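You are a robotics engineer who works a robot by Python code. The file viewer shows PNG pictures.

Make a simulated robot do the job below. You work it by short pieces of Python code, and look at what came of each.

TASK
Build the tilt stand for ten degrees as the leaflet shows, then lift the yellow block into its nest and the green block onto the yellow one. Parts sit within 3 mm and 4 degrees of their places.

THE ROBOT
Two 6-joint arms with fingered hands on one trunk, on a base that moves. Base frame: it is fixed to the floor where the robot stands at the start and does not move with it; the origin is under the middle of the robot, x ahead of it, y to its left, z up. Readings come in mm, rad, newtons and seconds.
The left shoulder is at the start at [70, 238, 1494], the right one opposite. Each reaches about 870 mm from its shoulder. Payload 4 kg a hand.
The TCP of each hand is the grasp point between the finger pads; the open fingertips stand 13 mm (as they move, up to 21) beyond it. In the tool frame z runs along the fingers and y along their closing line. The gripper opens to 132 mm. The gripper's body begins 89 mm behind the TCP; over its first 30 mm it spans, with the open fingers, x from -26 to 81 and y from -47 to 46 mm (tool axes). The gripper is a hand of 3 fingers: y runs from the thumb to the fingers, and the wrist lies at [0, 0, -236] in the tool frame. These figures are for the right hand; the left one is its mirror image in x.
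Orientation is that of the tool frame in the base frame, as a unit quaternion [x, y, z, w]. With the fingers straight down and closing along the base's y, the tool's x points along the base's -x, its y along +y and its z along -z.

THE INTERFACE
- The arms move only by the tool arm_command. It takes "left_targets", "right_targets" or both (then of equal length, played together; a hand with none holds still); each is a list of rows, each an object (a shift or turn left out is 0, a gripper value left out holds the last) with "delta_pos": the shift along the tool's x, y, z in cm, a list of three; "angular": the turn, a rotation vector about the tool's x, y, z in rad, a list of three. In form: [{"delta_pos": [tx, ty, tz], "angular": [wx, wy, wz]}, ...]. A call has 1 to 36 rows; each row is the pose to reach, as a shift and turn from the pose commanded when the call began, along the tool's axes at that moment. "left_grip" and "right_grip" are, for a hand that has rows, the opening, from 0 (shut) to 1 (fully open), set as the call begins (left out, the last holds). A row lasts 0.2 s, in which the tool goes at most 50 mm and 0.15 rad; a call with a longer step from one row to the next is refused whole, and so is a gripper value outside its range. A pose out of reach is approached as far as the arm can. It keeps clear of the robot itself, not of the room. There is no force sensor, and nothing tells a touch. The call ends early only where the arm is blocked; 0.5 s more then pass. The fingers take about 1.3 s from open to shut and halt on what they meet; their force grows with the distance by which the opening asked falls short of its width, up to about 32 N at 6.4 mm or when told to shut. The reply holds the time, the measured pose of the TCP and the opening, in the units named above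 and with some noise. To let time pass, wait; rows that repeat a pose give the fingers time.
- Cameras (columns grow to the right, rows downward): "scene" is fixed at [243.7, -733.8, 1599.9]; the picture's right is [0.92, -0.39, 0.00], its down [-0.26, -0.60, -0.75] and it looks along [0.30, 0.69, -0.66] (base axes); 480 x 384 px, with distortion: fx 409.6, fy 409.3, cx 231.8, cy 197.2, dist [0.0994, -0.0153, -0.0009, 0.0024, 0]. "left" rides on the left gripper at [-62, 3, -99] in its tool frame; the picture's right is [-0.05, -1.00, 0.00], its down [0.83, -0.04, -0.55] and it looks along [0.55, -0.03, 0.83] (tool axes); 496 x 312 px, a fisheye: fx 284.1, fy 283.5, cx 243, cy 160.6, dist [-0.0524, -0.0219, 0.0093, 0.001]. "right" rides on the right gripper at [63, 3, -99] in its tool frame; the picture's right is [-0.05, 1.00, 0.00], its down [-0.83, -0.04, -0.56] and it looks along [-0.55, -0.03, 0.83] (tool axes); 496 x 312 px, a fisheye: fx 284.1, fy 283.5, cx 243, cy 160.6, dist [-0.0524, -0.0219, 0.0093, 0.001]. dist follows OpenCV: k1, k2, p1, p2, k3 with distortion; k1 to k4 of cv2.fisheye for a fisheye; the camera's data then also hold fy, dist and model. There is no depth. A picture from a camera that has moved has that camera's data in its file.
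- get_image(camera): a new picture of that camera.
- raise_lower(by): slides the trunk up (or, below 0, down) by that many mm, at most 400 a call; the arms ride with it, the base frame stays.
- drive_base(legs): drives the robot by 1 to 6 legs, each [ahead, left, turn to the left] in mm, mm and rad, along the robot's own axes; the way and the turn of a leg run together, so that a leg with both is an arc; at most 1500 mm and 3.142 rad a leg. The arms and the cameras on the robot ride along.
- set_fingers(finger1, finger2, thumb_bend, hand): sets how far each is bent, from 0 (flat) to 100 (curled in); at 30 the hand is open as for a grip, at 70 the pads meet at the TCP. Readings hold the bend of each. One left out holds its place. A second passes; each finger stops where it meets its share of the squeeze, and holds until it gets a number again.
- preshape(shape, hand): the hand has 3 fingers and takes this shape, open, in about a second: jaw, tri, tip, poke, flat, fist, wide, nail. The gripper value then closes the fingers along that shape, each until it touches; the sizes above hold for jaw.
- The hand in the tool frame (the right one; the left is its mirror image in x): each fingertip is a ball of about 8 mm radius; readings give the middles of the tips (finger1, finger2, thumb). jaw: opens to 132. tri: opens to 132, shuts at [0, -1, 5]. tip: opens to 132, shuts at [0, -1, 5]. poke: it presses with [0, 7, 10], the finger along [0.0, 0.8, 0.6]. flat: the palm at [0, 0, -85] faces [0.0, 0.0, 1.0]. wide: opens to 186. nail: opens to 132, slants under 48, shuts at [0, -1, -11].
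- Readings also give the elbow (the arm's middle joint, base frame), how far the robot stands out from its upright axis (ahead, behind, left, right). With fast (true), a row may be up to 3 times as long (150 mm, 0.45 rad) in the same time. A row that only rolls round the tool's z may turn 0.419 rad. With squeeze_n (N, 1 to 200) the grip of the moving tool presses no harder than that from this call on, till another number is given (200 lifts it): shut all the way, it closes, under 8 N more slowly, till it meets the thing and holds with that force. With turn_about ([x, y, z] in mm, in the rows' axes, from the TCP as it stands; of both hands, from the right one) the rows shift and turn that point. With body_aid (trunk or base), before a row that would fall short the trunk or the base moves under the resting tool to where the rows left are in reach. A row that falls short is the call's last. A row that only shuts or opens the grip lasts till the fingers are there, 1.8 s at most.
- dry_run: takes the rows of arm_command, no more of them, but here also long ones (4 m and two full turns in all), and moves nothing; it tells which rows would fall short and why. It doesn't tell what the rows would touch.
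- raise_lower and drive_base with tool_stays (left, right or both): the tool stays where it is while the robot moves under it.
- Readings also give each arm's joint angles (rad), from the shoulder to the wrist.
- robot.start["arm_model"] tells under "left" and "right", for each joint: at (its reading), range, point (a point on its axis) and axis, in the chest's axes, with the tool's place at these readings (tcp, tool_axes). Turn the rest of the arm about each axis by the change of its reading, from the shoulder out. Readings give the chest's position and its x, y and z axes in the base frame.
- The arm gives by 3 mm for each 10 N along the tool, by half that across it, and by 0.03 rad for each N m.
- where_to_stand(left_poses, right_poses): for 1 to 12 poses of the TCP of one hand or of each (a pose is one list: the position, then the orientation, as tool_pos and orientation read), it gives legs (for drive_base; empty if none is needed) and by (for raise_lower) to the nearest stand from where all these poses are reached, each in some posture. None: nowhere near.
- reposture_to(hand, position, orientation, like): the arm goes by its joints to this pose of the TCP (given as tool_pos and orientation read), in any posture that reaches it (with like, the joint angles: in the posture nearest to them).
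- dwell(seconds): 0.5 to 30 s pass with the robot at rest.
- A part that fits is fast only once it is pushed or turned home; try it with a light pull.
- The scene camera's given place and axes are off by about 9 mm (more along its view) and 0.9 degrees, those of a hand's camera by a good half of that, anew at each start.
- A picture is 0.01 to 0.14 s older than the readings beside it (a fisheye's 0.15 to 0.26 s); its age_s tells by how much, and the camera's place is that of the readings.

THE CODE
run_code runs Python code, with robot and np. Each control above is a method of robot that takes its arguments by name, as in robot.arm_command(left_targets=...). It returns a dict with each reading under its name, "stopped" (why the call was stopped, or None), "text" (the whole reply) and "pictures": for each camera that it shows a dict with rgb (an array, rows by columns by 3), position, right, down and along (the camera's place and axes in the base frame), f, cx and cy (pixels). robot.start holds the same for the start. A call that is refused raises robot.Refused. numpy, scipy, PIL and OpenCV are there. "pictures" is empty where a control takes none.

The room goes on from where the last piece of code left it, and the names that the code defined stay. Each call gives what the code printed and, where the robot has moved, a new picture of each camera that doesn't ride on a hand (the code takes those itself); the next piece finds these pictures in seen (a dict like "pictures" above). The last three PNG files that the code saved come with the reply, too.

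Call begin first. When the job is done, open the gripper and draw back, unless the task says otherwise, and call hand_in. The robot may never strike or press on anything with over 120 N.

Request:
begin()

```text
The code runs in /workdir/runs/start0.
time: 0.0
left_tool_pos: [583.6, 212.6, 1114.9]
left_orientation: [0.001, 1.0, 0.001, -0.001]
left_opening: 131.9
left_shape: jaw
left_bend: [30.0, 30.0, 30.0]
left_fingertips: [[-12.2, 73.9, 4.9], [11.3, 74.0, 4.7], [-0.4, -74.7, 3.8]]
left_joint angles: [0.62, -0.058, 0.0, 1.37, -0.052, -1.99, 1.583]
left_elbow: [280.6, 220.3, 1248.8]
right_tool_pos: [364.3, -492.1, 1004.0]
right_orientation: [0.0, 1.0, 0.001, -0.002]
right_opening: 131.9
right_shape: jaw
right_bend: [30.0, 30.0, 30.0]
right_fingertips: [[12.4, 73.6, 5.5], [-11.9, 72.8, 5.9], [0.4, -74.9, 3.5]]
right_joint angles: [-0.258, 0.981, 0.0, 1.714, 0.955, -1.393, -1.45]
right_elbow: [50.3, -502.6, 1312.4]
trunk travel left (down, up): [-940.0, 0.0]
robot x, y, heading: [-1.8, 0.5, -0.005]
stands out: [671.0, 235.0, 296.0, 578.0]
chest position: [3.2, -2.7, 1494.1]
chest axes: [[1.0, 0.0, -0.0023], [0.0, 1.0, 0.0011], [0.0023, -0.0011, 1.0]]
at 0 s; pictures: scene
```

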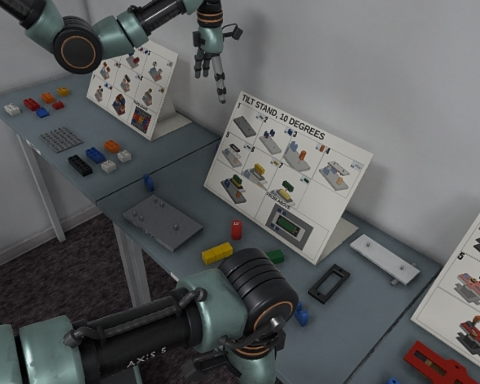

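```python
from PIL import Image
import cv2, json
print({k:(v if k not in('pictures',) else None) for k,v in robot.start.items() if k not in ('text',)})
def save(p,name,s=2):
    im=Image.fromarray(p['rgb']); im=im.resize((im.width*s,im.height*s),Image.LANCZOS); im.save(name)
for c in ['scene','left','right']:
    r=robot.get_image(camera=c)
    p=r['pictures'][c]
    print({k:v for k,v in p.items() if k!='rgb'})
    save(p,c+'.png',3 if c=='scene' else 2)
```

```text
{'stopped': None, 'time': 0.0, 'left_tool_pos': [583.6, 212.6, 1114.9], 'left_orientation': [0.001, 1.0, 0.001, -0.001], 'left_opening': 131.9, 'left_shape': 'jaw', 'left_bend': [30.0, 30.0, 30.0], 'left_fingertips': [[-12.2, 73.9, 4.9], [11.3, 74.0, 4.7], [-0.4, -74.7, 3.8]], 'left_joint angles': [0.62, -0.058, 0.0, 1.37, -0.052, -1.99, 1.583], 'left_elbow': [280.6, 220.3, 1248.8], 'right_tool_pos': [364.3, -492.1, 1004.0], 'right_orientation': [0.0, 1.0, 0.001, -0.002], 'right_opening': 131.9, 'right_shape': 'jaw', 'right_bend': [30.0, 30.0, 30.0], 'right_fingertips': [[12.4, 73.6, 5.5], [-11.9, 72.8, 5.9], [0.4, -74.9, 3.5]], 'right_joint angles': [-0.258, 0.981, 0.0, 1.714, 0.955, -1.393, -1.45], 'right_elbow': [50.3, -502.6, 1312.4], 'trunk travel left (down, up)': [-940.0, 0.0], 'robot x, y, heading': [-1.8, 0.5, -0.005], 'stands out': [671.0, 235.0, 296.0, 578.0], 'chest position': [3.2, -2.7, 1494.1], 'chest axes': [[1.0, 0.0, -0.0023], [0.0, 1.0, 0.0011], [0.0023, -0.0011, 1.0]], 'pictures': None, 'arm_model': {'left': {'at': [0.61924, -0.05812, 0.0, 1.37096, -0.05166, -1.98915, 1.58371], 'range': [[-1.15192, 2.96706], [-0.40143, 2.56563], [0.0, 0.0], [0.03491, 2.51327], [-2.86234, 2.86234], [-2.00713, 2.00713], [-3.00197, 3.00197]], 'point': [[66.6, 169.5, 0.4], [66.6, 239.3, 0.3], [122.5, 233.6,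 -77.7], [277.2, 220.4, -242.4], [381.5, 217.5, -228.3], [577.2, 215.2, -140.5], [577.4, 215.1, -195.5]], 'axis': [[0.0, -1.0, 0.0011], [0.813, 0.0006, 0.5822], [0.0, 0.0, 0.0], [-0.0339, -0.9983, 0.0484], [-0.9123, 0.0111, -0.4095], [-0.0127, -0.9999, 0.0012], [-0.0036, 0.0013, 1.0]], 'slides': [False, False, False, False, False, False, False], 'tcp': [578.1, 214.9, -376.8], 'tool_axes': [[-1.0, -0.0003, -0.0036], [-0.0003, 1.0, -0.0013], [0.0036, -0.0013, -1.0]]}, 'right': {'at': [-0.25883, 0.9814, 0.0, 1.71426, 0.95504, -1.39242, -1.44985], 'range': [[-1.15192, 2.96706], [-0.40143, 2.56563], [0.0, 0.0], [0.03491, 2.51327], [-2.86234, 2.86234], [-2.00713, 2.00713], [-3.00197, 3.00197]], 'point': [[66.6, -166.2, 0.8], [66.6, -236.0, 0.8], [53.0, -316.0, -50.8], [50.3, -502.7, -178.8], [149.0, -515.4, -213.4], [358.7, -489.9, -250.8], [358.8, -490.0, -305.8]], 'axis': [[0.0, -1.0, 0.0011], [-0.9673, 0.0003, 0.2537], [0.0, 0.0, 0.0], [0.2109, -0.555, 0.8047], [0.9775, 0.1187, -0.1743], [0.1208, -0.9927, 0.0014], [0.0034, -0.001, -1.0]], 'slides': [False, False, False, False, False, False, False], 'tcp': [359.5, -490.1, -487.1], 'tool_axes': [[-1.0, -0.0001, -0.0034], [-0.0001, 1.0, -0.001], [0.0034, -0.001, -1.0]]}}}
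{'position': array([ 243.7, -733.8, 1599.9]), 'right': array([ 0.9189, -0.3945,  0.    ]), 'down': array([-0.259 , -0.6032, -0.7544]), 'along': array([ 0.2976,  0.6932, -0.6564]), 'f': 409.6, 'cx': 231.8, 'cy': 197.2, 'fy': 409.3, 'dist': array([ 0.0994, -0.0153, -0.0009,  0.0024,  0.    ]), 'model': 'radial', 'age_s': 0.113}
{'position': array([ 646.7,  215.3, 1213.8]), 'right': array([ 0.0526, -0.9986, -0.0014]), 'down': array([-0.8314, -0.0445,  0.5539]), 'along': array([-0.5532, -0.0279, -0.8326]), 'f': 284.1, 'cx': 243.0, 'cy': 160.6, 'fy': 283.5, 'dist': array([-0.0524, -0.0219,  0.0093,  0.001 ]), 'model': 'fisheye', 'age_s': 0.231}
{'position': array([ 300.6, -489.3, 1102. ]), 'right': array([ 5.360e-02,  9.986e-01, -5.000e-04]), 'down': array([ 0.8313, -0.0443,  0.5541]), 'along': array([ 0.5533, -0.0301, -0.8324]), 'f': 284.1, 'cx': 243.0, 'cy': 160.6, 'fy': 283.5, 'dist': array([-0.0524, -0.0219,  0.0093,  0.001 ]), 'model': 'fisheye', 'age_s': 0.226}
at 0 s; pictures: scene.png, left.png, right.png
```

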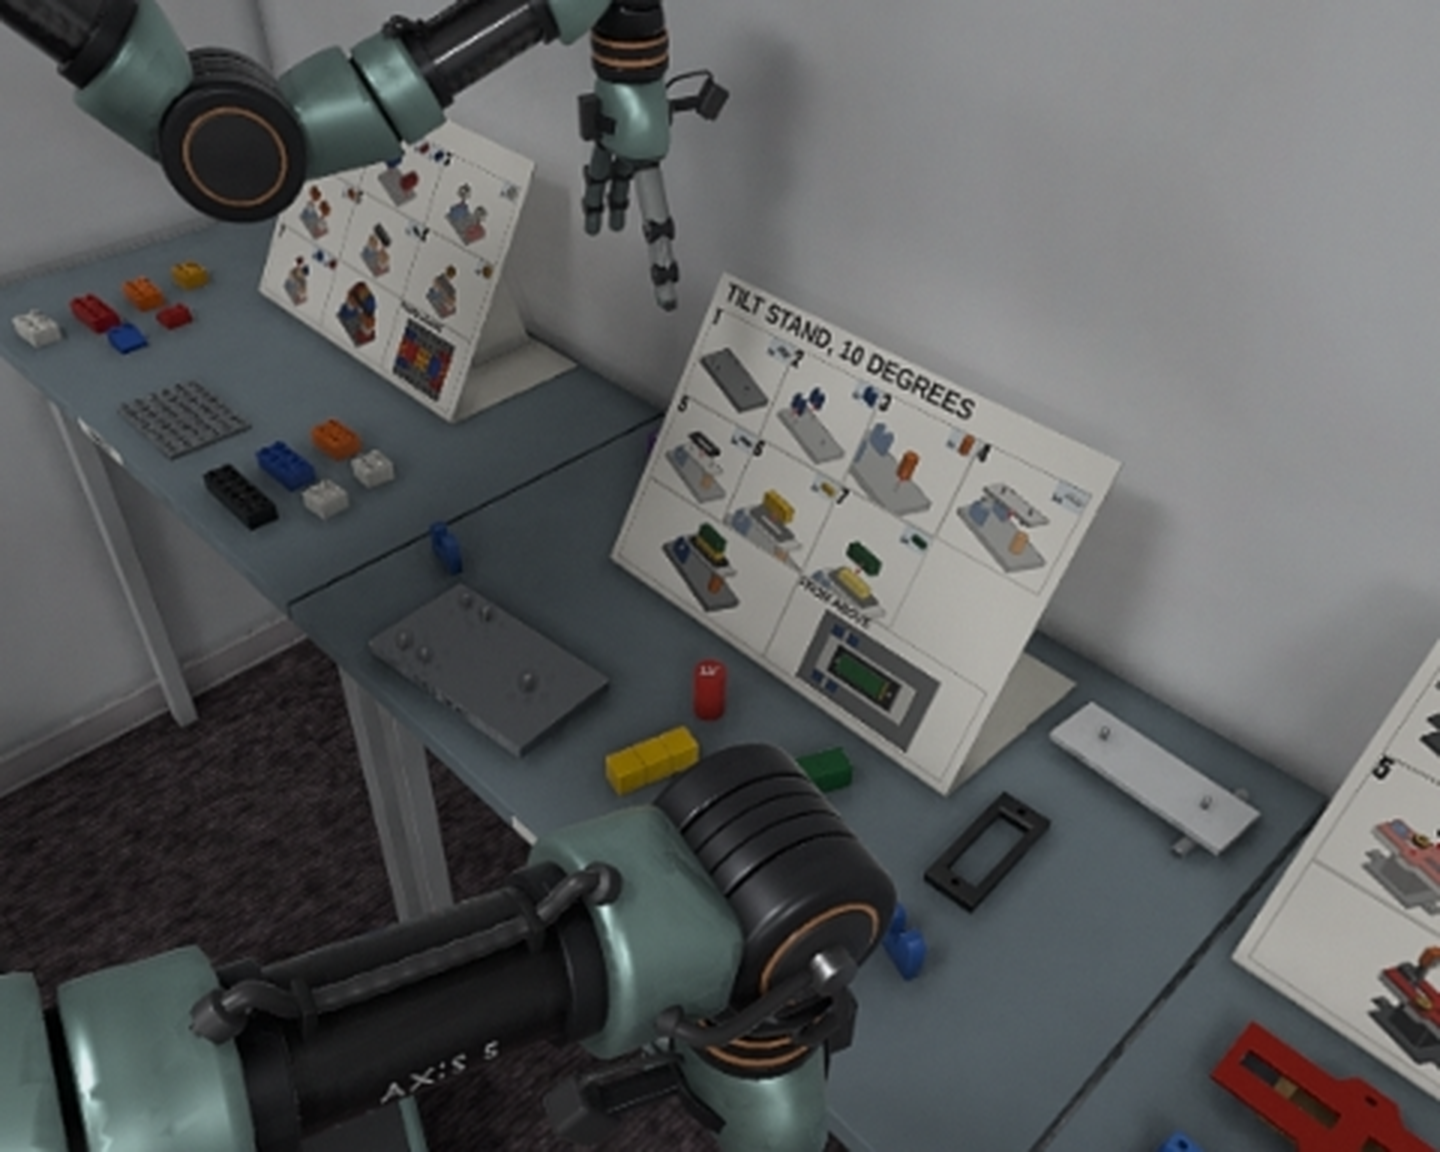

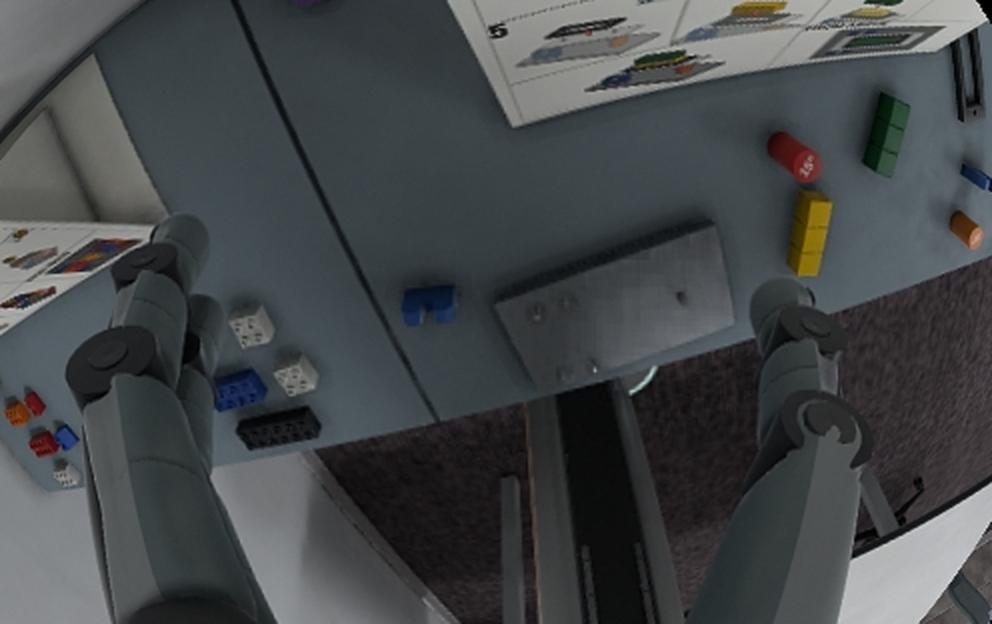

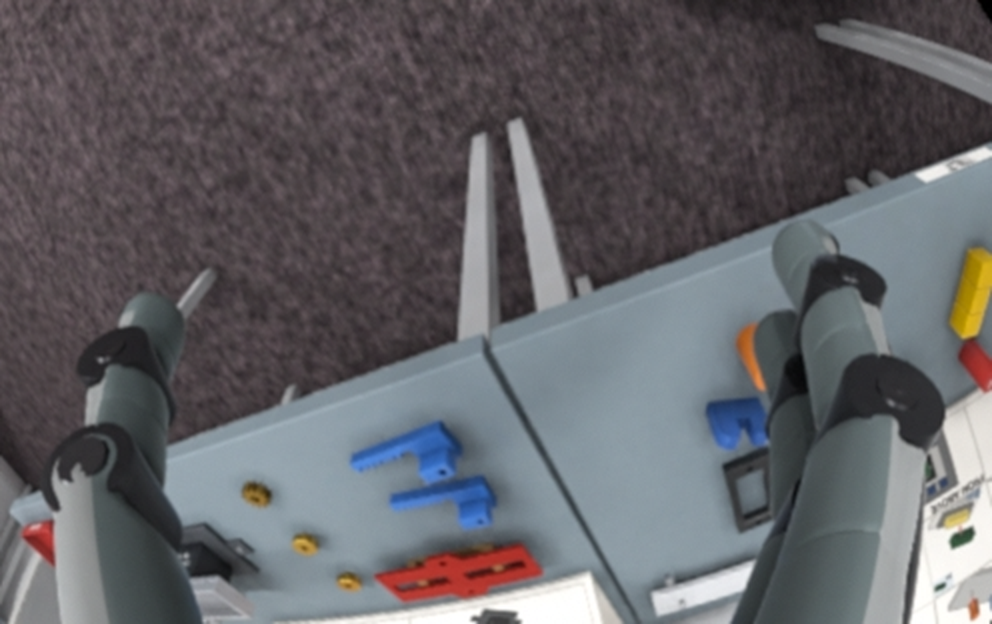

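```python
from scipy.spatial.transform import Rotation as Rot
np.set_printoptions(precision=1,suppress=True,linewidth=150)
def K(p): return np.array([[p['f'],0,p['cx']],[0,p.get('fy',p['f']),p['cy']],[0,0,1.]])
def Rc(p):
    R=np.array([p['right'],p['down'],p['along']],float).T
    u,s,vt=np.linalg.svd(R); return u@vt
def ray(p,uv):
    uv=np.array(uv,float).reshape(-1,1,2)
    if p['model']=='fisheye': n=cv2.fisheye.undistortPoints(uv,K(p),np.array(p['dist'],float))
    else: n=cv2.undistortPoints(uv,K(p),np.array(p['dist'],float))
    n=n.reshape(-1,2); d=np.c_[n,np.ones(len(n))]@Rc(p).T
    d/=np.linalg.norm(d,axis=1)[:,None]
    return d
def proj(p,X):
    X=(np.array(X,float).reshape(-1,3)-p['position'])@Rc(p)
    if p['model']=='fisheye':
        r=np.hypot(X[:,0],X[:,1]); th=np.arctan2(r,X[:,2]); k=p['dist']
        td=th*(1+k[0]*th**2+k[1]*th**4+k[2]*th**6+k[3]*th**8)
        s=td/np.maximum(r,1e-9)
        return np.c_[p['f']*X[:,0]*s+p['cx'],p['fy']*X[:,1]*s+p['cy']]
    uv,_=cv2.projectPoints(X.reshape(-1,1,3),np.zeros(3),np.zeros(3),K(p),np.array(p['dist'],float))
    return uv.reshape(-1,2)
def onz(p,uv,z):
    d=ray(p,uv); o=np.array(p['position']); t=(z-o[2])/d[:,2]
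    return o+d*t[:,None]
def tri(obs):
    A=np.zeros((3,3));b=np.zeros(3)
    for p,uv in obs:
        d=ray(p,uv)[0];M=np.eye(3)-np.outer(d,d);A+=M;b+=M@p['position']
    X=np.linalg.solve(A,b)
    return X,[float(np.round(np.linalg.norm(proj(p,X)[0]-uv),2)) for p,uv in obs]
P={}
def shot(c,name=None):
    r=robot.get_image(camera=c);p=r['pictures'][c];p['rd']={k:v for k,v in r.items() if k not in('pictures','text')}
    if name: P[name]=p
    return p
S0=shot('scene','S0');L0=shot('left','L0');R0=shot('right','R0')
def u(x,y,s): return np.array([(x+.5)/s-.5,(y+.5)/s-.5])
for n,a,b in [('leaf corner',(612,556),(515,127)),('red top',(709,670),(807,166)),('plate corner',(607,681),(716,225)),('plate c2',(463,585),(496,303)),('seam',(289,604),(438,421)),('pin',(527,680),(683,298))]:
    print(n,tri([(S0,u(*a,3)),(L0,u(*b,2))]))
print(R0['rd'])
```

```text
leaf corner (array([547.3, 190.1, 806.3]), [0.16, 0.32])
red top (array([556.7, -34.6, 843.7]), [0.3, 0.46])
plate corner (array([481.7,  19. , 809.8]), [0.93, 1.47])
plate c2 (array([396.5, 196.1, 812.3]), [0.87, 1.5])
seam (array([239. , 247.3, 797.3]), [2.18, 2.94])
pin (array([414.3,  37.8, 819.6]), [1.37, 2.1])
{'stopped': None, 'taken': ''}
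at 0 s; pictures: none, as the robot has not moved
```

```python
def top(p,z,x0,x1,y0,y1,res=1.0,name='top.png',grid=50):
    xs=np.arange(x1,x0,-res);ys=np.arange(y1,y0,-res)
    X,Y=np.meshgrid(xs,ys,indexing='ij')
    Pw=np.c_[X.ravel(),Y.ravel(),np.full(X.size,z)]
    uv=proj(p,Pw).reshape(len(xs),len(ys),2).astype(np.float32)
    im=cv2.remap(p['rgb'],uv[...,0],uv[...,1],cv2.INTER_CUBIC)
    im=np.ascontiguousarray(im)
    if grid:
        ov=im.copy()
        for x in np.arange(np.ceil(x0/grid)*grid,x1,grid):
            r=int(round((x1-x)/res));cv2.line(ov,(0,r),(im.shape[1],r),(255,255,0),1);cv2.putText(im,str(int(x)),(2,r-2),0,0.4,(255,255,0),1)
        for y in np.arange(np.ceil(y0/grid)*grid,y1,grid):
            c=int(round((y1-y)/res));cv2.line(ov,(c,0),(c,im.shape[0]),(255,255,0),1);cv2.putText(im,str(int(y)),(c+2,12),0,0.4,(255,255,0),1)
        im=cv2.addWeighted(im,0.75,ov,0.25,0)
    if name: Image.fromarray(im).save(name)
    return im
top(S0,803,200,1000,-650,550,1.0,'top.png',100)
print(robot.start['text'])
```

```text
time: 0.0
left_tool_pos: [583.6, 212.6, 1114.9]
left_orientation: [0.001, 1.0, 0.001, -0.001]
left_opening: 131.9
left_shape: jaw
left_bend: [30.0, 30.0, 30.0]
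left_fingertips: [[-12.2, 73.9, 4.9], [11.3, 74.0, 4.7], [-0.4, -74.7, 3.8]]
left_joint angles: [0.62, -0.058, 0.0, 1.37, -0.052, -1.99, 1.583]
left_elbow: [280.6, 220.3, 1248.8]
right_tool_pos: [364.3, -492.1, 1004.0]
right_orientation: [0.0, 1.0, 0.001, -0.002]
right_opening: 131.9
right_shape: jaw
right_bend: [30.0, 30.0, 30.0]
right_fingertips: [[12.4, 73.6, 5.5], [-11.9, 72.8, 5.9], [0.4, -74.9, 3.5]]
right_joint angles: [-0.258, 0.981, 0.0, 1.714, 0.955, -1.393, -1.45]
right_elbow: [50.3, -502.6, 1312.4]
trunk travel left (down, up): [-940.0, 0.0]
robot x, y, heading: [-1.8, 0.5, -0.005]
stands out: [671.0, 235.0, 296.0, 578.0]
chest position: [3.2, -2.7, 1494.1]
chest axes: [[1.0, 0.0, -0.0023], [0.0, 1.0, 0.0011], [0.0023, -0.0011, 1.0]]
at 0 s; pictures: top.png
```

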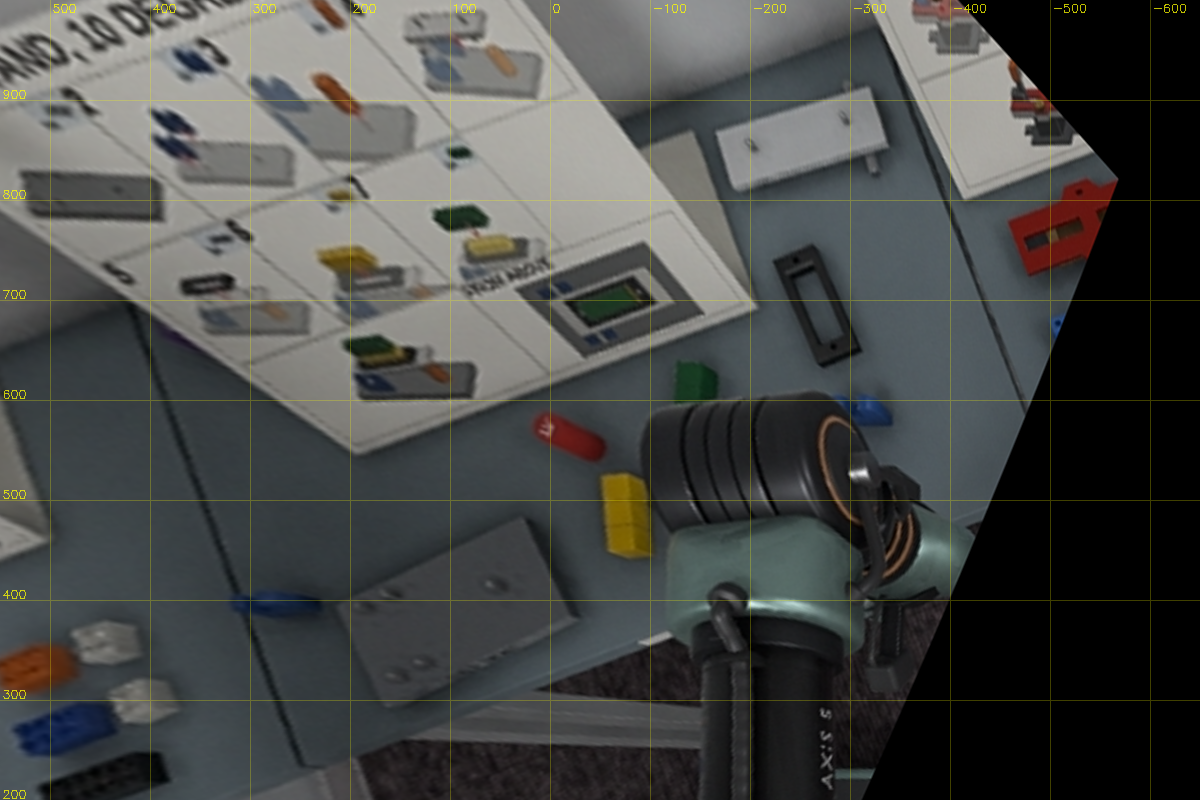

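```python
from scipy.optimize import least_squares
cs=np.array([u(612,556,3),u(946,795,3),u(1121,462,3),u(724,274,3)])
def leaf(q):
    A=np.array([q[0],q[1],804.]);ex=np.array([np.sin(q[2]),-np.cos(q[2]),0]);n=np.array([np.cos(q[2]),np.sin(q[2]),0])
    ey=n*np.cos(q[3])+np.array([0,0,np.sin(q[3])])
    return A,ex,ey,np.array([A,A+ex*q[4],A+ex*q[4]+ey*q[5],A+ey*q[5]])
s=least_squares(lambda q:(proj(S0,leaf(q)[3])-cs).ravel(),[547,190,0.35,1.1,420,297])
print(s.x,np.degrees(s.x[2:4]),s.fun);LQ=s.x;print(leaf(LQ)[3])
def leafview(p,name,a0=0,a1=430,b0=0,b1=310,res=0.35,off=0):
    A,ex,ey,_=leaf(LQ);A=A+off*np.cross(ex,ey)
    a=np.arange(a0,a1,res);b=np.arange(b1,b0,-res);B,Aa=np.meshgrid(b,a,indexing='ij')
    Pw=A+Aa.reshape(-1,1)*ex+B.reshape(-1,1)*ey
    uv=proj(p,Pw).reshape(len(b),len(a),2).astype(np.float32)
    im=cv2.remap(p['rgb'],uv[...,0],uv[...,1],cv2.INTER_CUBIC);Image.fromarray(im).save(name);return im
leafview(S0,'leaf.png')
import time
```

```text
[547.5 192.1   0.3   1.  425.4 300.2] [20.  59.3] [ 0.   0.2 -0.1 -0.2  0.1  0.2 -0.1 -0.2]
[[ 547.5  192.1  804. ]
 [ 693.2 -207.6  804. ]
 [ 837.3 -155.1 1062.1]
 [ 691.6  244.6 1062.1]]
at 0 s; pictures: leaf.png
```

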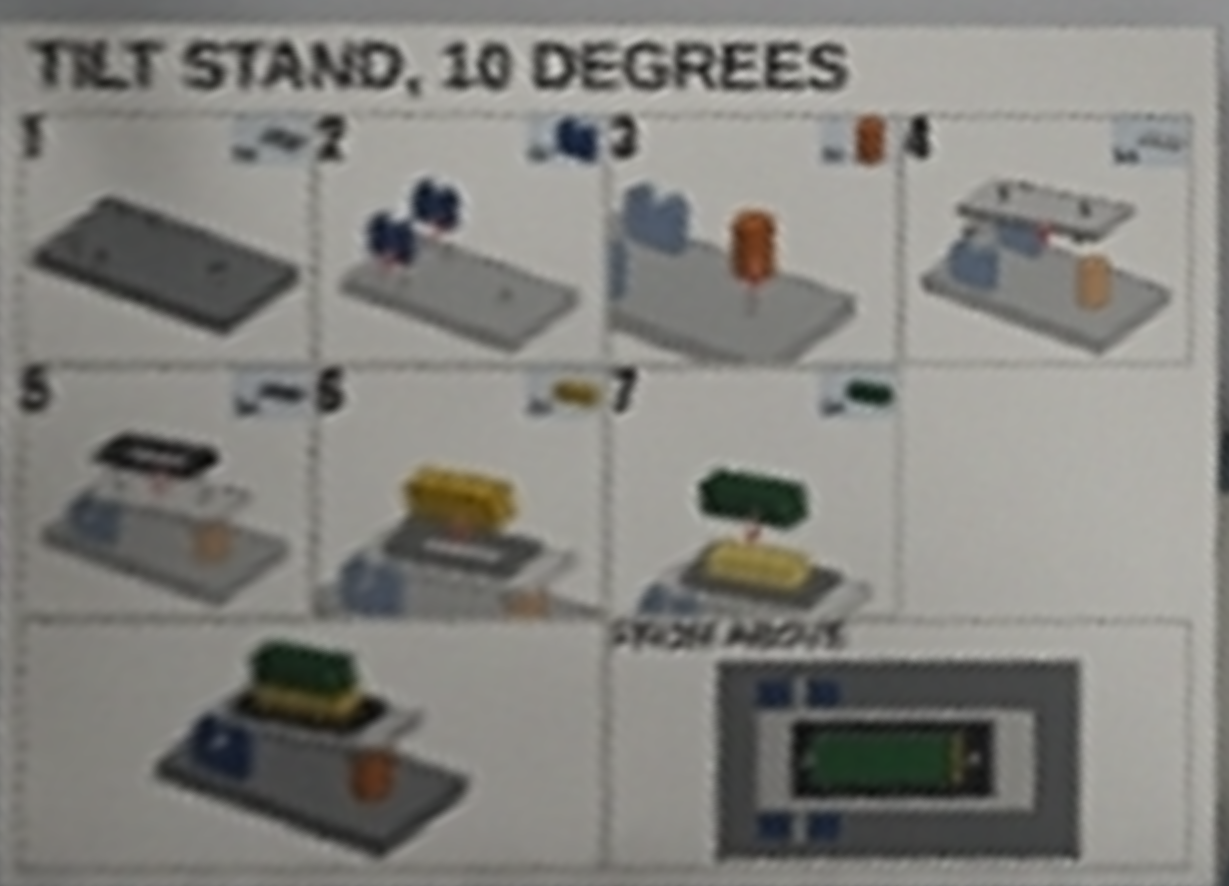

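```python
RD=np.diag([-1.,1,-1])
def Rz(a): return Rot.from_euler('z',a,degrees=True).as_matrix()
def Rax(ax,a): 
    ax=np.array(ax,float);return Rot.from_rotvec(ax/np.linalg.norm(ax)*np.radians(a)).as_matrix()
def down(yaw): return Rz(yaw)@RD
ST=dict(robot.start)
def upd(r):
    for k,v in r.items():
        if k not in('pictures','text'): ST[k]=v
    return r
def pose(h): return np.array(ST[h+'_tool_pos'],float),Rot.from_quat(ST[h+'_orientation']).as_matrix()
CMD={h:pose(h) for h in('left','right')}
AM=robot.start['arm_model']
def fk(h,q,full=False):
    m=AM[h];R=np.eye(3);t=np.zeros(3);pts=[]
    for i in range(7):
        pt=np.array(m['point'][i]);pts.append(R@pt+t)
        ax=np.array(m['axis'][i])
        if np.linalg.norm(ax)<.5: continue
        Ri=Rot.from_rotvec(ax/np.linalg.norm(ax)*(q[i]-m['at'][i])).as_matrix()
        t=t+R@(pt-Ri@pt);R=R@Ri
    C=np.array(ST['chest axes']).T;c=np.array(ST['chest position'])
    p=C@(R@np.array(m['tcp'])+t)+c;Rt=C@R@np.array(m['tool_axes']).T
    if full: return p,Rt,np.array([C@x+c for x in pts])
    return p,Rt
def ik(h,p,R,q0=None):
    q0=np.array(ST[h+'_joint angles'] if q0 is None else q0,float);idx=[0,1,3,4,5,6];rg=np.array(AM[h]['range'])[idx]
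    def f(x):
        q=np.zeros(7);q[idx]=x;pp,RR=fk(h,q)
        return np.r_[pp-p,200*Rot.from_matrix(RR@R.T).as_rotvec()]
    s=least_squares(f,np.clip(q0[idx],rg[:,0]+1e-4,rg[:,1]-1e-4),bounds=(rg[:,0],rg[:,1]))
    q=np.zeros(7);q[idx]=s.x;return q,float(np.linalg.norm(s.fun))
def mkrows(h,wps,step=40,astep=0.12):
    p0,R0=CMD[h];rows=[];pa,Ra=p0,R0
    for p,R in wps:
        p=np.array(p,float);rv=Rot.from_matrix(Ra.T@R).as_rotvec()
        n=int(max(1,np.ceil(np.linalg.norm(p-pa)/step),np.ceil(np.linalg.norm(rv)/astep)))
        for i in range(1,n+1):
            pi=pa+(p-pa)*i/n;Ri=Ra@Rot.from_rotvec(rv*i/n).as_matrix();rows.append((pi,Ri))
        pa,Ra=p,R
    return rows
def rel(h,rows):
    p0,R0=CMD[h]
    return [dict(delta_pos=[float(x) for x in R0.T@(p-p0)/10],angular=[float(x) for x in Rot.from_matrix(R0.T@R).as_rotvec()]) for p,R in rows]
def dry(h,p,R):
    r=robot.dry_run(**{h+'_targets':rel(h,mkrows(h,[(p,R)],50,0.15)[:36])});print(r['text'])
def show(h):
    p,R=pose(h);cp,cR=CMD[h]
    print(h,'pos',p,'err',p-cp,'rot err deg',np.round(np.degrees(Rot.from_matrix(R@cR.T).as_rotvec()),2),'open',ST[h+'_opening'],'q',ST[h+'_joint angles'])
def go(h,p=None,R=None,step=40,astep=0.12,grip=None,wps=None,quiet=False,hold=0,**kw):
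    if wps is None: wps=[(CMD[h][0] if p is None else p,CMD[h][1] if R is None else R)]
    rows=mkrows(h,wps,step,astep);rows+= [rows[-1]]*hold
    while rows:
        ch=rows[:24] if len(rows)>36 or Rot.from_matrix(CMD[h][1].T@rows[-1][1]).magnitude()>2.9 else rows
        rows=rows[len(ch):]
        a={h+'_targets':rel(h,ch)};a.update(kw)
        if grip is not None: a[h+'_grip']=float(grip)
        r=upd(robot.arm_command(**a))
        CMD[h]=(np.array(ch[-1][0],float),ch[-1][1])
        if r['stopped']:
            print('STOPPED',r['stopped']);print(r['text']);CMD[h]=pose(h);break
    if not quiet: show(h)
    return r
for h in('left','right'): print(fk(h,ST[h+'_joint angles'])[0],pose(h)[0])
np.set_printoptions(precision=2)
for p,yaw in [((480,100,1080),-160),((450,0,1080),-160),((480,-100,1050),-160),((400,100,850),-160),((400,100,850),20),((400,100,850),-70)]:
    q0=list(ST['left_joint angles']);q0[6]+=np.radians(yaw)
    print(p,yaw,ik('left',np.array(p),down(yaw),q0))
dry('left',(480,100,1100),down(-160))
```

```text
[ 580.4  212.8 1116.3] [ 583.6  212.6 1114.9]
[ 361.8 -492.2 1005.7] [ 364.3 -492.1 1004. ]
(480, 100, 1080) -160 (array([ 0.3 , -0.4 ,  0.  ,  1.67, -0.38, -1.98, -1.25]), 9.066948190066778)
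(450, 0, 1080) -160 (array([ 0.36, -0.4 ,  0.  ,  1.51, -0.13, -2.01, -1.1 ]), 72.51793726481873)
(480, -100, 1050) -160 (array([ 1.11, -0.4 ,  0.  ,  0.03,  0.15, -1.39, -0.88]), 100.59362965700002)
(400, 100, 850) -160 (array([ 0.01, -0.32,  0.  ,  1.3 , -0.33, -1.32, -1.13]), 2.998153720325172e-13)
(400, 100, 850) 20 (array([ 0.01, -0.32,  0.  ,  1.3 , -0.33, -1.32,  2.01]), 3.113046299538543e-13)
(400, 100, 850) -70 (array([ 0.01, -0.32,  0.  ,  1.3 , -0.33, -1.32,  0.44]), 3.7609919078795965e-13)
left hand would fall short: row 6, 7, 8, 9, 10, 11, 12, 13, 14, 15, 16, 17, 18, 19 (row 6: joint 5 at its end (1 is at the shoulder); short by 6.0 mm and 0.105 rad; no clear posture reaches the last pose from here; it does with the base -71.0 mm ahead and -71.0 to the left; it does with the tool turned by [-0.489, -0.175, 0.0] rad about the base axes; with body_aid the robot looks for a place from which the rows are in reach)
left fingertips at the last pose, as now bent (base frame): [[493.0, 27.0, 1096.0], [515.0, 35.0, 1096.0], [453.0, 171.0, 1096.0]]
at 0 s; pictures: scene
```

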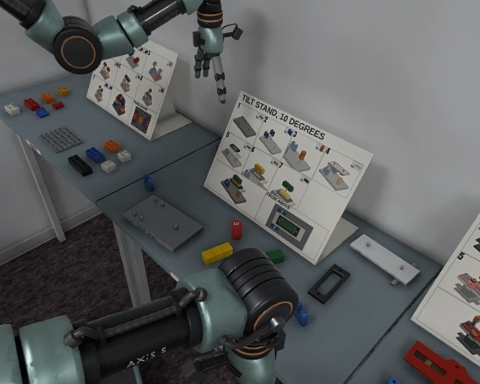

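```python
p0=np.array([330,-450,1004.])
go('right',wps=[(p0,down(-100)),(p0,down(-215))])
R1=shot('right','R1');save(R1,'r.png')
top(R1,0,-500,700,-900,500,1.5,'top.png',100);
```

```text
right pos [ 329.1 -449.  1004.5] err [-0.9  1.   0.5] rot err deg [-0.14 -0.07  0.2 ] open 131.9 q [-0.429, 1.045, 0.0, 1.915, 0.939, -1.326, 2.487]
at 7 s; pictures: scene, r.png, top.png
```

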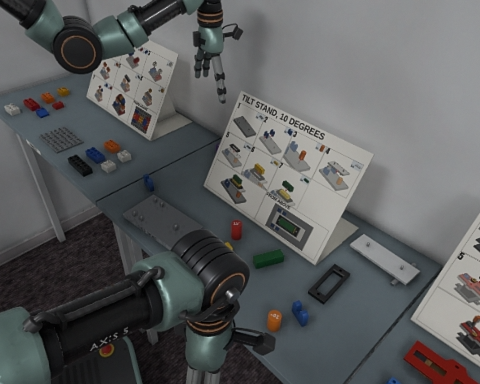

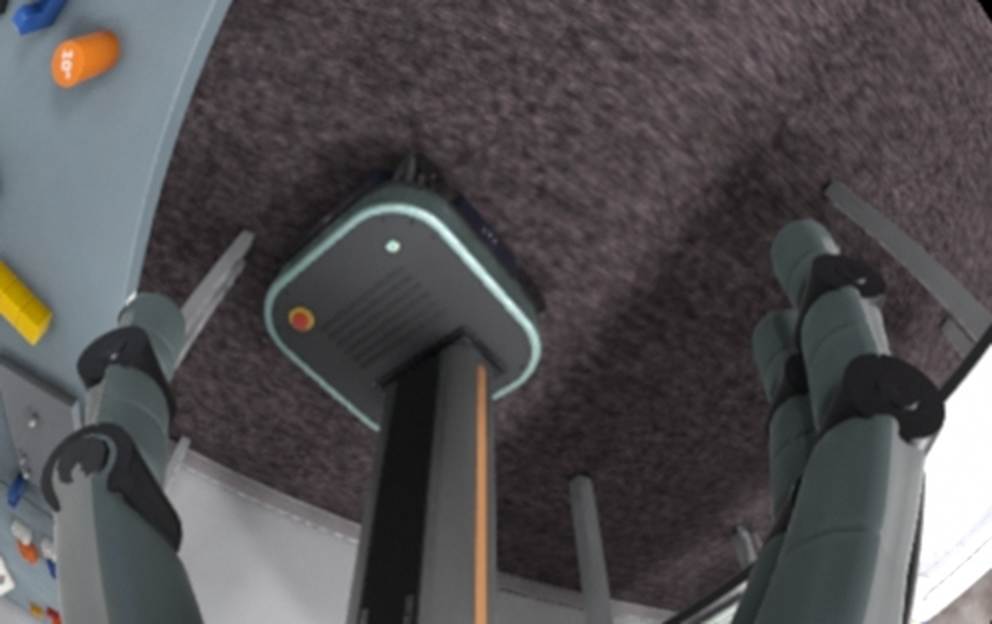

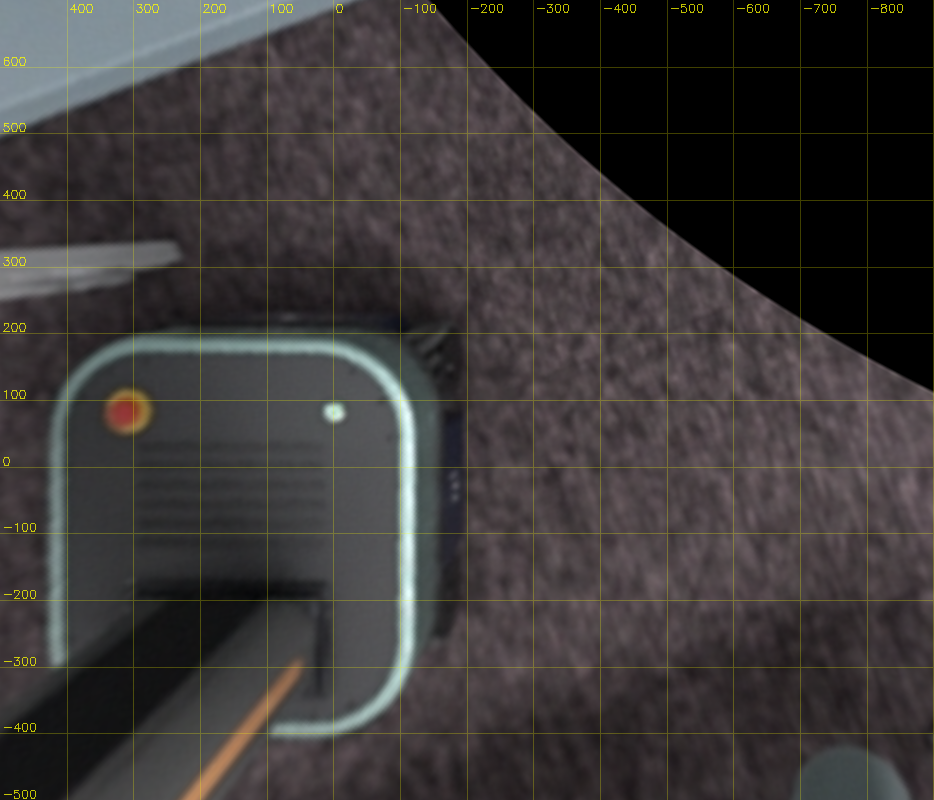

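```python
go('right',wps=[((330,-400,1040),down(-110)),((380,-300,1050),down(0))])
go('left',wps=[((480,230,1050),down(0)),((430,238,1020),down(-180))])
print(ST['stands out'],ST['right_elbow'],ST['left_elbow'])
```

```text
right pos [ 378.6 -298.8 1051.4] err [-1.4  1.2  1.4] rot err deg [ 0.23 -0.11  0.11] open 131.9 q [-0.077, 0.326, 0.0, 2.086, 0.356, -1.974, -1.4]
left pos [ 428.6  239.  1020.6] err [-1.4  1.   0.6] rot err deg [-0.34 -0.   -0.11] open 131.9 q [0.063, 0.007, 0.0, 1.861, 0.012, -1.923, -1.569]
[466.0, 235.0, 324.0, 402.0] [73.2, -339.8, 1186.7] [119.5, 240.1, 1174.3]
at 22 s; pictures: scene
```

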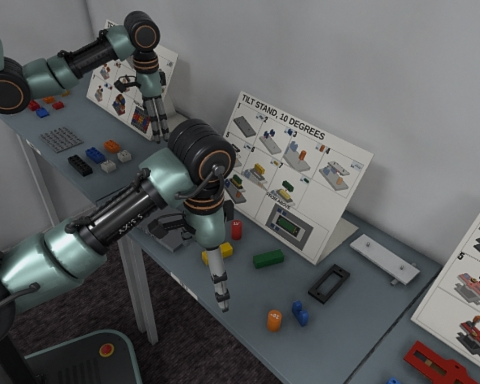

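```python
def basep(): return np.array(ST['robot x, y, heading'],float)
def drive(legs,**kw):
    r=upd(robot.drive_base(legs=legs,**kw))
    if r['stopped']: print('STOPPED',r['text'])
    for h in CMD: CMD[h]=pose(h)
    print('base',ST['robot x, y, heading'],'chest',ST['chest position']);return r
def lift(by,**kw):
    r=upd(robot.raise_lower(by=by,**kw))
    if r['stopped']: print('STOPPED',r['text'])
    for h in CMD: CMD[h]=pose(h)
    print('chest',ST['chest position']);return r
r=drive([[0,0,np.radians(20.3)],[0,-350,0]])
print(r['text'])
L1=shot('left','L1');save(L1,'l.png')
```

```text
base [118.0, -322.9, 0.341] chest [121.2, -327.3, 1495.6]
time: 26.1
left_tool_pos: [442.5, 40.0, 1020.7]
left_orientation: [0.986, 0.169, 0.0, 0.002]
left_opening: 131.9
left_shape: jaw
left_bend: [30.0, 30.0, 30.0]
left_fingertips: [[-12.2, 73.9, 4.9], [11.3, 74.0, 4.7], [-0.4, -74.7, 3.8]]
left_joint angles: [0.063, 0.007, 0.0, 1.862, 0.012, -1.925, -1.566]
left_elbow: [150.4, -57.3, 1175.0]
right_tool_pos: [574.1, -482.6, 1051.3]
right_orientation: [-0.17, 0.985, 0.002, 0.001]
right_opening: 131.9
right_shape: jaw
right_bend: [30.0, 30.0, 30.0]
right_fingertips: [[12.4, 73.6, 5.5], [-11.9, 72.8, 5.9], [0.4, -74.9, 3.5]]
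right_joint angles: [-0.073, 0.319, 0.0, 2.08, 0.349, -1.977, -1.401]
right_elbow: [303.8, -616.6, 1192.1]
trunk travel left (down, up): [-940.0, 0.0]
robot x, y, heading: [118.0, -322.9, 0.341]
stands out: [466.0, 271.0, 323.0, 403.0]
chest position: [121.2, -327.3, 1495.6]
chest axes: [[0.943, 0.3328, -0.0017], [-0.3328, 0.943, 0.0015], [0.0021, -0.0009, 1.0]]
at 26 s; pictures: scene, l.png
```

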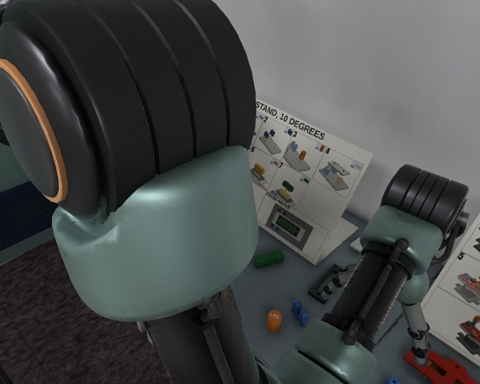

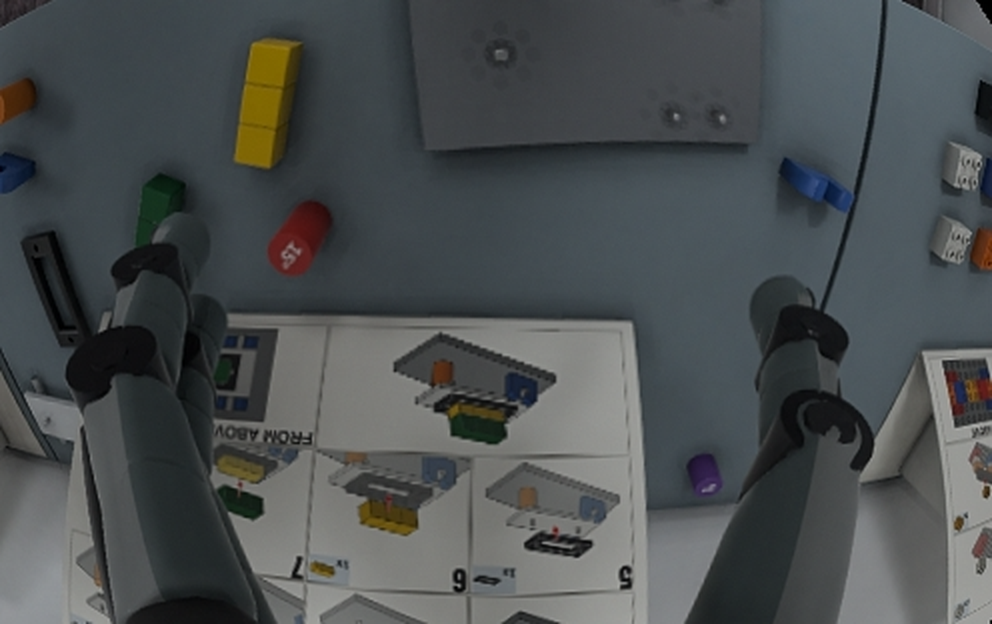

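```python
TA=20.0;RT=Rz(TA)
def B(u_,v_=None,z=None):
    x=np.array(u_ if v_ is None else [u_,v_,z],float);return x@RT.T
def T(p): return np.array(p,float)@RT
def ori(yaw,tilt=0,roll=0):
    # table-frame yaw; tilt>0 points fingers away from robot (+u); roll>0 points fingers to +v
    return RT@Rax([0,1,0],-tilt)@Rax([1,0,0],roll)@down(yaw)
CAM={'left':np.array([-62,3,-99.]),'right':np.array([63,3,-99.])}
def leafpose(a,b,d,yaw=0):
    A,ex,ey,_=leaf(LQ);tgt=A+a*ex+b*ey
    R=Rz(yaw)@ori(-180,25.7)
    al=R@np.array([.55,-.03,.83]);al/=np.linalg.norm(al)
    c=tgt-al*d;return c-R@CAM['left'],R
for a,b in[(110,210),(110,80),(310,210),(310,80)]:
    p,R=leafpose(a,b,175);print(T(p),ik('left',p,R))
print(T(ST['right_tool_pos']),T(ST['chest position']))
```

```text
[ 636.04 -118.96 1011.71] (array([ 0.38, -0.01,  0.  ,  1.33, -0.01, -1.27, -1.56]), 2.6295756232968514e-13)
[ 569.64 -118.99  899.94] (array([ 0.18, -0.01,  0.  ,  1.25, -0.02, -0.98, -1.56]), 2.880148776296525e-13)
[ 636.13 -318.96 1011.71] (array([ 0.48, -0.4 ,  0.  ,  1.07, -0.42, -1.15, -1.36]), 7.634040322245513)
[ 569.73 -318.99  899.94] (array([ 0.29, -0.4 ,  0.  ,  0.98, -0.53, -0.87, -1.27]), 0.7764120271404661)
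[ 374.42 -649.85 1051.3 ] [   1.95 -349.01 1495.6 ]
at 26 s; pictures: none, as the robot has not moved
```

```python
lift(-70)
for i,(a,b) in enumerate([(110,215),(290,215)]):
    p,R=leafpose(a,b,175,0 if a<200 else -8)
    go('left',p,R);robot.dwell(seconds=0.5)
    pp=shot('left','LF%d'%i)
    leafview(pp,'lf%d.png'%i,0 if a<200 else 200,220 if a<200 else 430,160,305,0.17)
```

```text
chest [119.5, -324.8, 1425.4]
left pos [ 641.1  105.5 1013.9] err [ 0.33 -1.12 -2.1 ] rot err deg [ 0.07  0.01 -0.13] open 131.9 q [0.414, -0.012, 0.0, 1.518, -0.016, -1.482, -1.562]
left pos [ 666.8   34.3 1013.5] err [-33.32  89.98  -2.5 ] rot err deg [0.06 0.02 4.29] open 131.9 q [0.422, -0.199, 0.0, 1.482, -0.178, -1.457, -1.604]
at 31 s; pictures: scene, lf0.png, lf1.png
```

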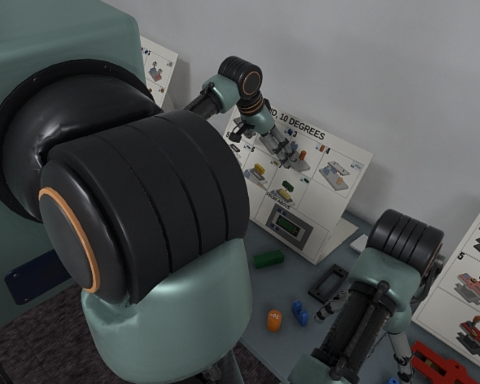

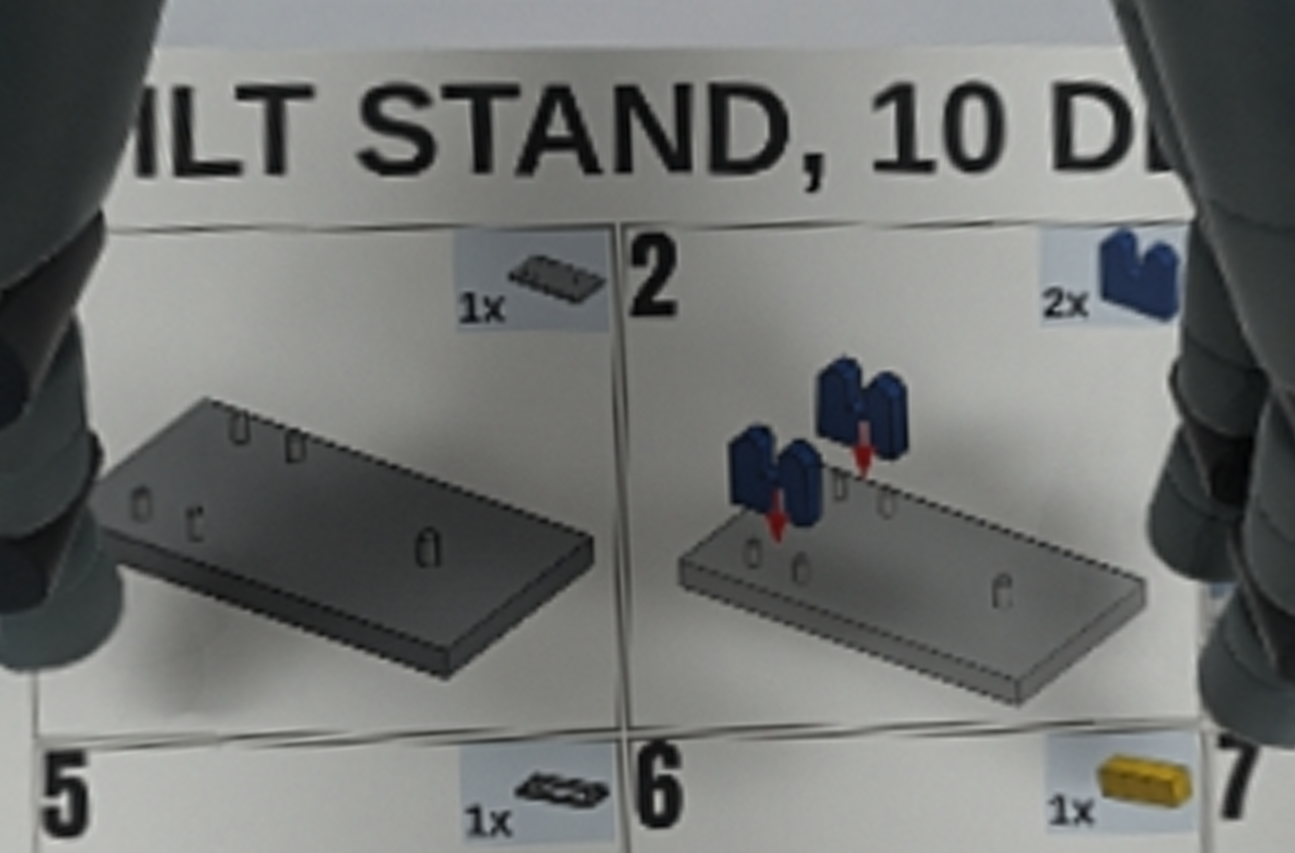

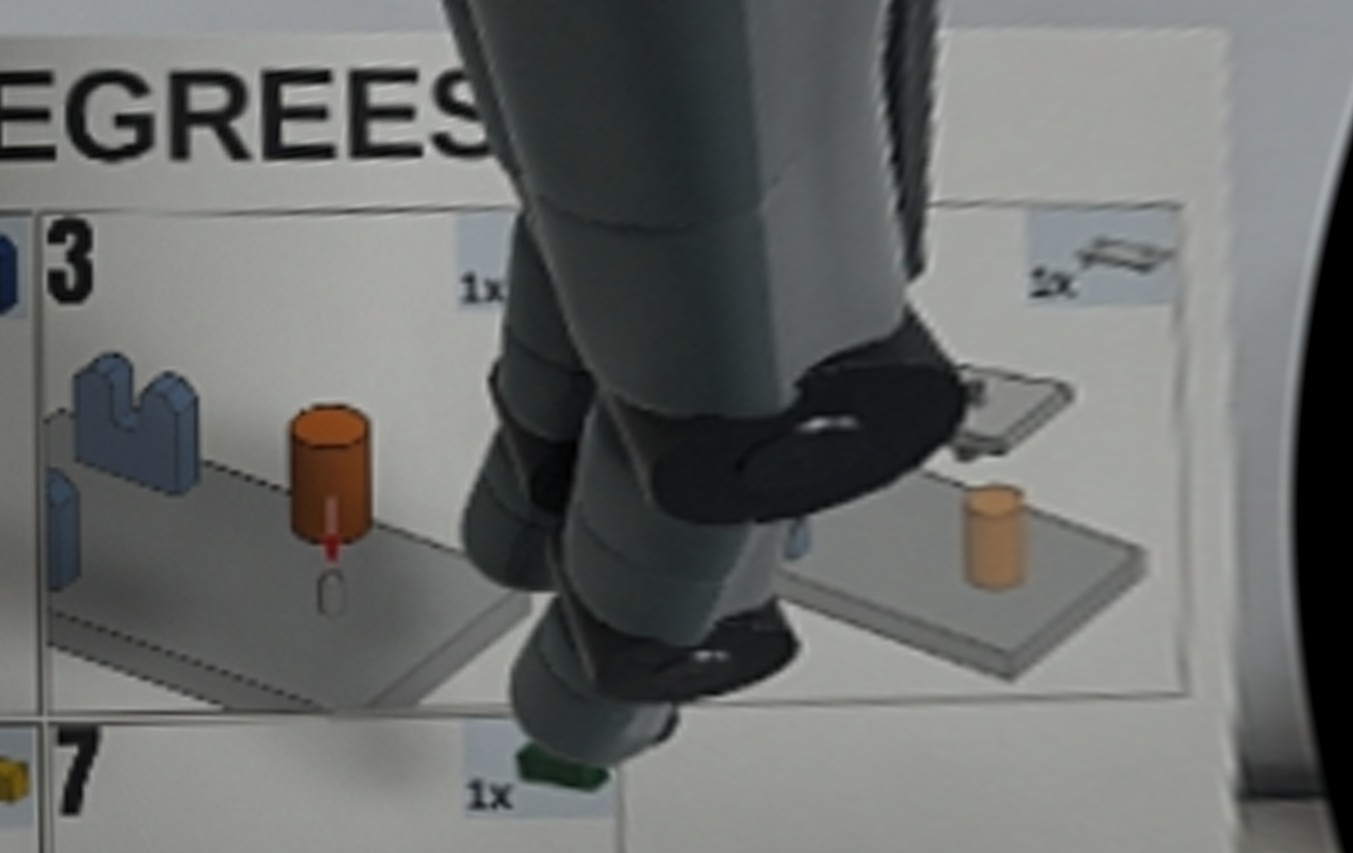

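```python
CMD['left']=pose('left')
p,R=leafpose(290,215,175,-8)
dry('left',p,R)
p,R=leafpose(150,200,175,0)
r=go('left',p,R);print(r['text']);print([k for k in r])
```

```text
left hand would fall short: row 1, 2 (row 1: the arm would meet the robot's body; short by 48.0 mm and 0.035 rad; the last pose is in reach with the trunk moved by -600.0 mm; with body_aid the robot looks for a place from which the rows are in reach)
left fingertips at the last pose, as now bent (base frame): [[708.0, -128.0, 1007.0], [729.0, -124.0, 1018.0], [686.0, 19.0, 1013.0]]
left pos [ 643.8   67.8 1003.9] err [-3.47  1.38  0.79] rot err deg [-0.25 -0.18  0.38] open 131.9 q [0.377, -0.12, 0.0, 1.529, -0.124, -1.456, -1.548]
time: 32.0
left_tool_pos: [643.8, 67.8, 1003.9]
left_orientation: [0.959, 0.173, 0.22, -0.037]
left_opening: 131.9
left_shape: jaw
left_bend: [30.0, 30.0, 30.0]
left_fingertips: [[-12.2, 73.9, 4.9], [11.3, 74.0, 4.7], [-0.4, -74.7, 3.8]]
left_joint angles: [0.377, -0.12, 0.0, 1.529, -0.124, -1.456, -1.548]
left_elbow: [253.9, -64.3, 1140.1]
right_tool_pos: [572.0, -480.7, 981.3]
right_orientation: [-0.17, 0.985, 0.001, 0.001]
right_opening: 131.9
right_shape: jaw
right_bend: [30.0, 30.0, 30.0]
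right_fingertips: [[12.4, 73.6, 5.5], [-11.9, 72.8, 5.9], [0.4, -74.9, 3.5]]
right_joint angles: [-0.077, 0.319, 0.0, 2.079, 0.347, -1.972, -1.403]
right_elbow: [303.2, -620.8, 1120.7]
left joints allow a turn about the tool's z of: [1.396, -4.538]
trunk travel left (down, up): [-870.0, 70.0]
robot x, y, heading: [117.9, -322.9, 0.341]
stands out: [653.0, 271.0, 299.0, 402.0]
chest position: [119.6, -323.8, 1426.3]
chest axes: [[0.943, 0.3328, -0.002], [-0.3328, 0.943, 0.0], [0.0019, 0.0007, 1.0]]
['stopped', 'text', 'time', 'left_tool_pos', 'left_orientation', 'left_opening', 'left_shape', 'left_bend', 'left_fingertips', 'left_joint angles', 'left_elbow', 'right_tool_pos', 'right_orientation', 'right_opening', 'right_shape', 'right_bend', 'right_fingertips', 'right_joint angles', 'right_elbow', "left joints allow a turn about the tool's z of", 'trunk travel left (down, up)', 'robot x, y, heading', 'stands out', 'chest position', 'chest axes', 'pictures']
at 32 s; pictures: scene
```

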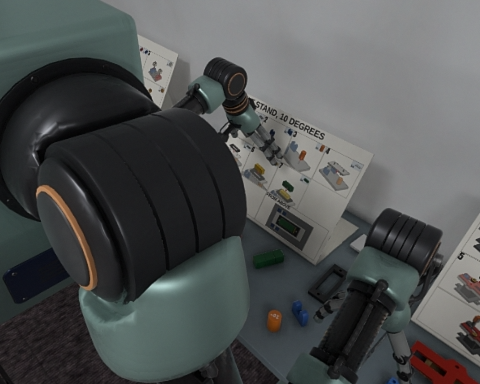

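```python
def go(h,p=None,R=None,step=40,astep=0.12,grip=None,wps=None,quiet=False,hold=0,check=True,**kw):
    if wps is None: wps=[(CMD[h][0] if p is None else p,CMD[h][1] if R is None else R)]
    rows=mkrows(h,wps,step,astep);rows+= [rows[-1]]*hold
    while rows:
        ch=rows[:22] if len(rows)>36 or max(Rot.from_matrix(CMD[h][1].T@x[1]).magnitude() for x in rows)>2.9 else rows
        rows=rows[len(ch):]
        a={h+'_targets':rel(h,ch)}
        if check:
            d=robot.dry_run(**a)
            if 'fall short' in d['text'].split('\n')[0] and 'would fall short' in d['text']:
                raise RuntimeError('dry: '+d['text'])
        a.update(kw)
        if grip is not None: a[h+'_grip']=float(grip)
        r=upd(robot.arm_command(**a))
        CMD[h]=(np.array(ch[-1][0],float),ch[-1][1])
        if r['stopped'] or np.linalg.norm(pose(h)[0]-CMD[h][0])>10:
            print('STOPPED/SHORT',r['stopped'],pose(h)[0]-CMD[h][0]);print(r['text']);CMD[h]=pose(h);raise RuntimeError('stopped')
    if not quiet: show(h)
    return r
def show(h):
    p,R=pose(h);cp,cR=CMD[h]
    print(h,'T',T(p),'err',T(p-cp),'rot',np.round(T(np.degrees(Rot.from_matrix(R@cR.T).as_rotvec())),2),'open',ST[h+'_opening'],'q',ST[h+'_joint angles'])
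def settle(s=0.5): return upd(robot.dwell(seconds=s))
def resync(h,n=4):
    ps=[];qs=[]
    for i in range(n):
        settle();ps.append(ST[h+'_tool_pos']);qs.append(ST[h+'_orientation'])
    CMD[h]=(np.mean(ps,0),Rot.from_quat(qs).mean().as_matrix());return np.array(ps)
print(resync('left',6))
print(robot.dry_run(left_targets=[dict(delta_pos=[0,0,-1])])['text'])
p,R=leafpose(110,110,185);print(T(p))
go('left',p,R);settle();pp=shot('left','LF2');leafview(pp,'lf0.png',0,220,0,175,0.19);save(pp,'l.png')
```

```text
[[ 643.9   68.2 1004.3]
 [ 644.    67.5 1004.2]
 [ 644.1   67.3 1004.2]
 [ 644.1   67.3 1004.2]
 [ 644.1   67.4 1004.2]
 [ 644.1   67.4 1004.2]]
every row is in reach
left fingertips at the last pose, as now bent (base frame): [[661.0, -6.0, 1003.0], [681.0, 1.0, 1013.0], [619.0, 137.0, 1009.0]]
[ 576.38 -119.29  930.85]
left T [ 579.6  -119.44  929.2 ] err [ 3.23 -0.15 -1.65] rot [-0.26  0.04 -0.21] open 131.9 q [0.187, -0.014, 0.0, 1.566, -0.012, -1.302, -1.564]
at 37 s; pictures: scene, lf0.png, l.png
```

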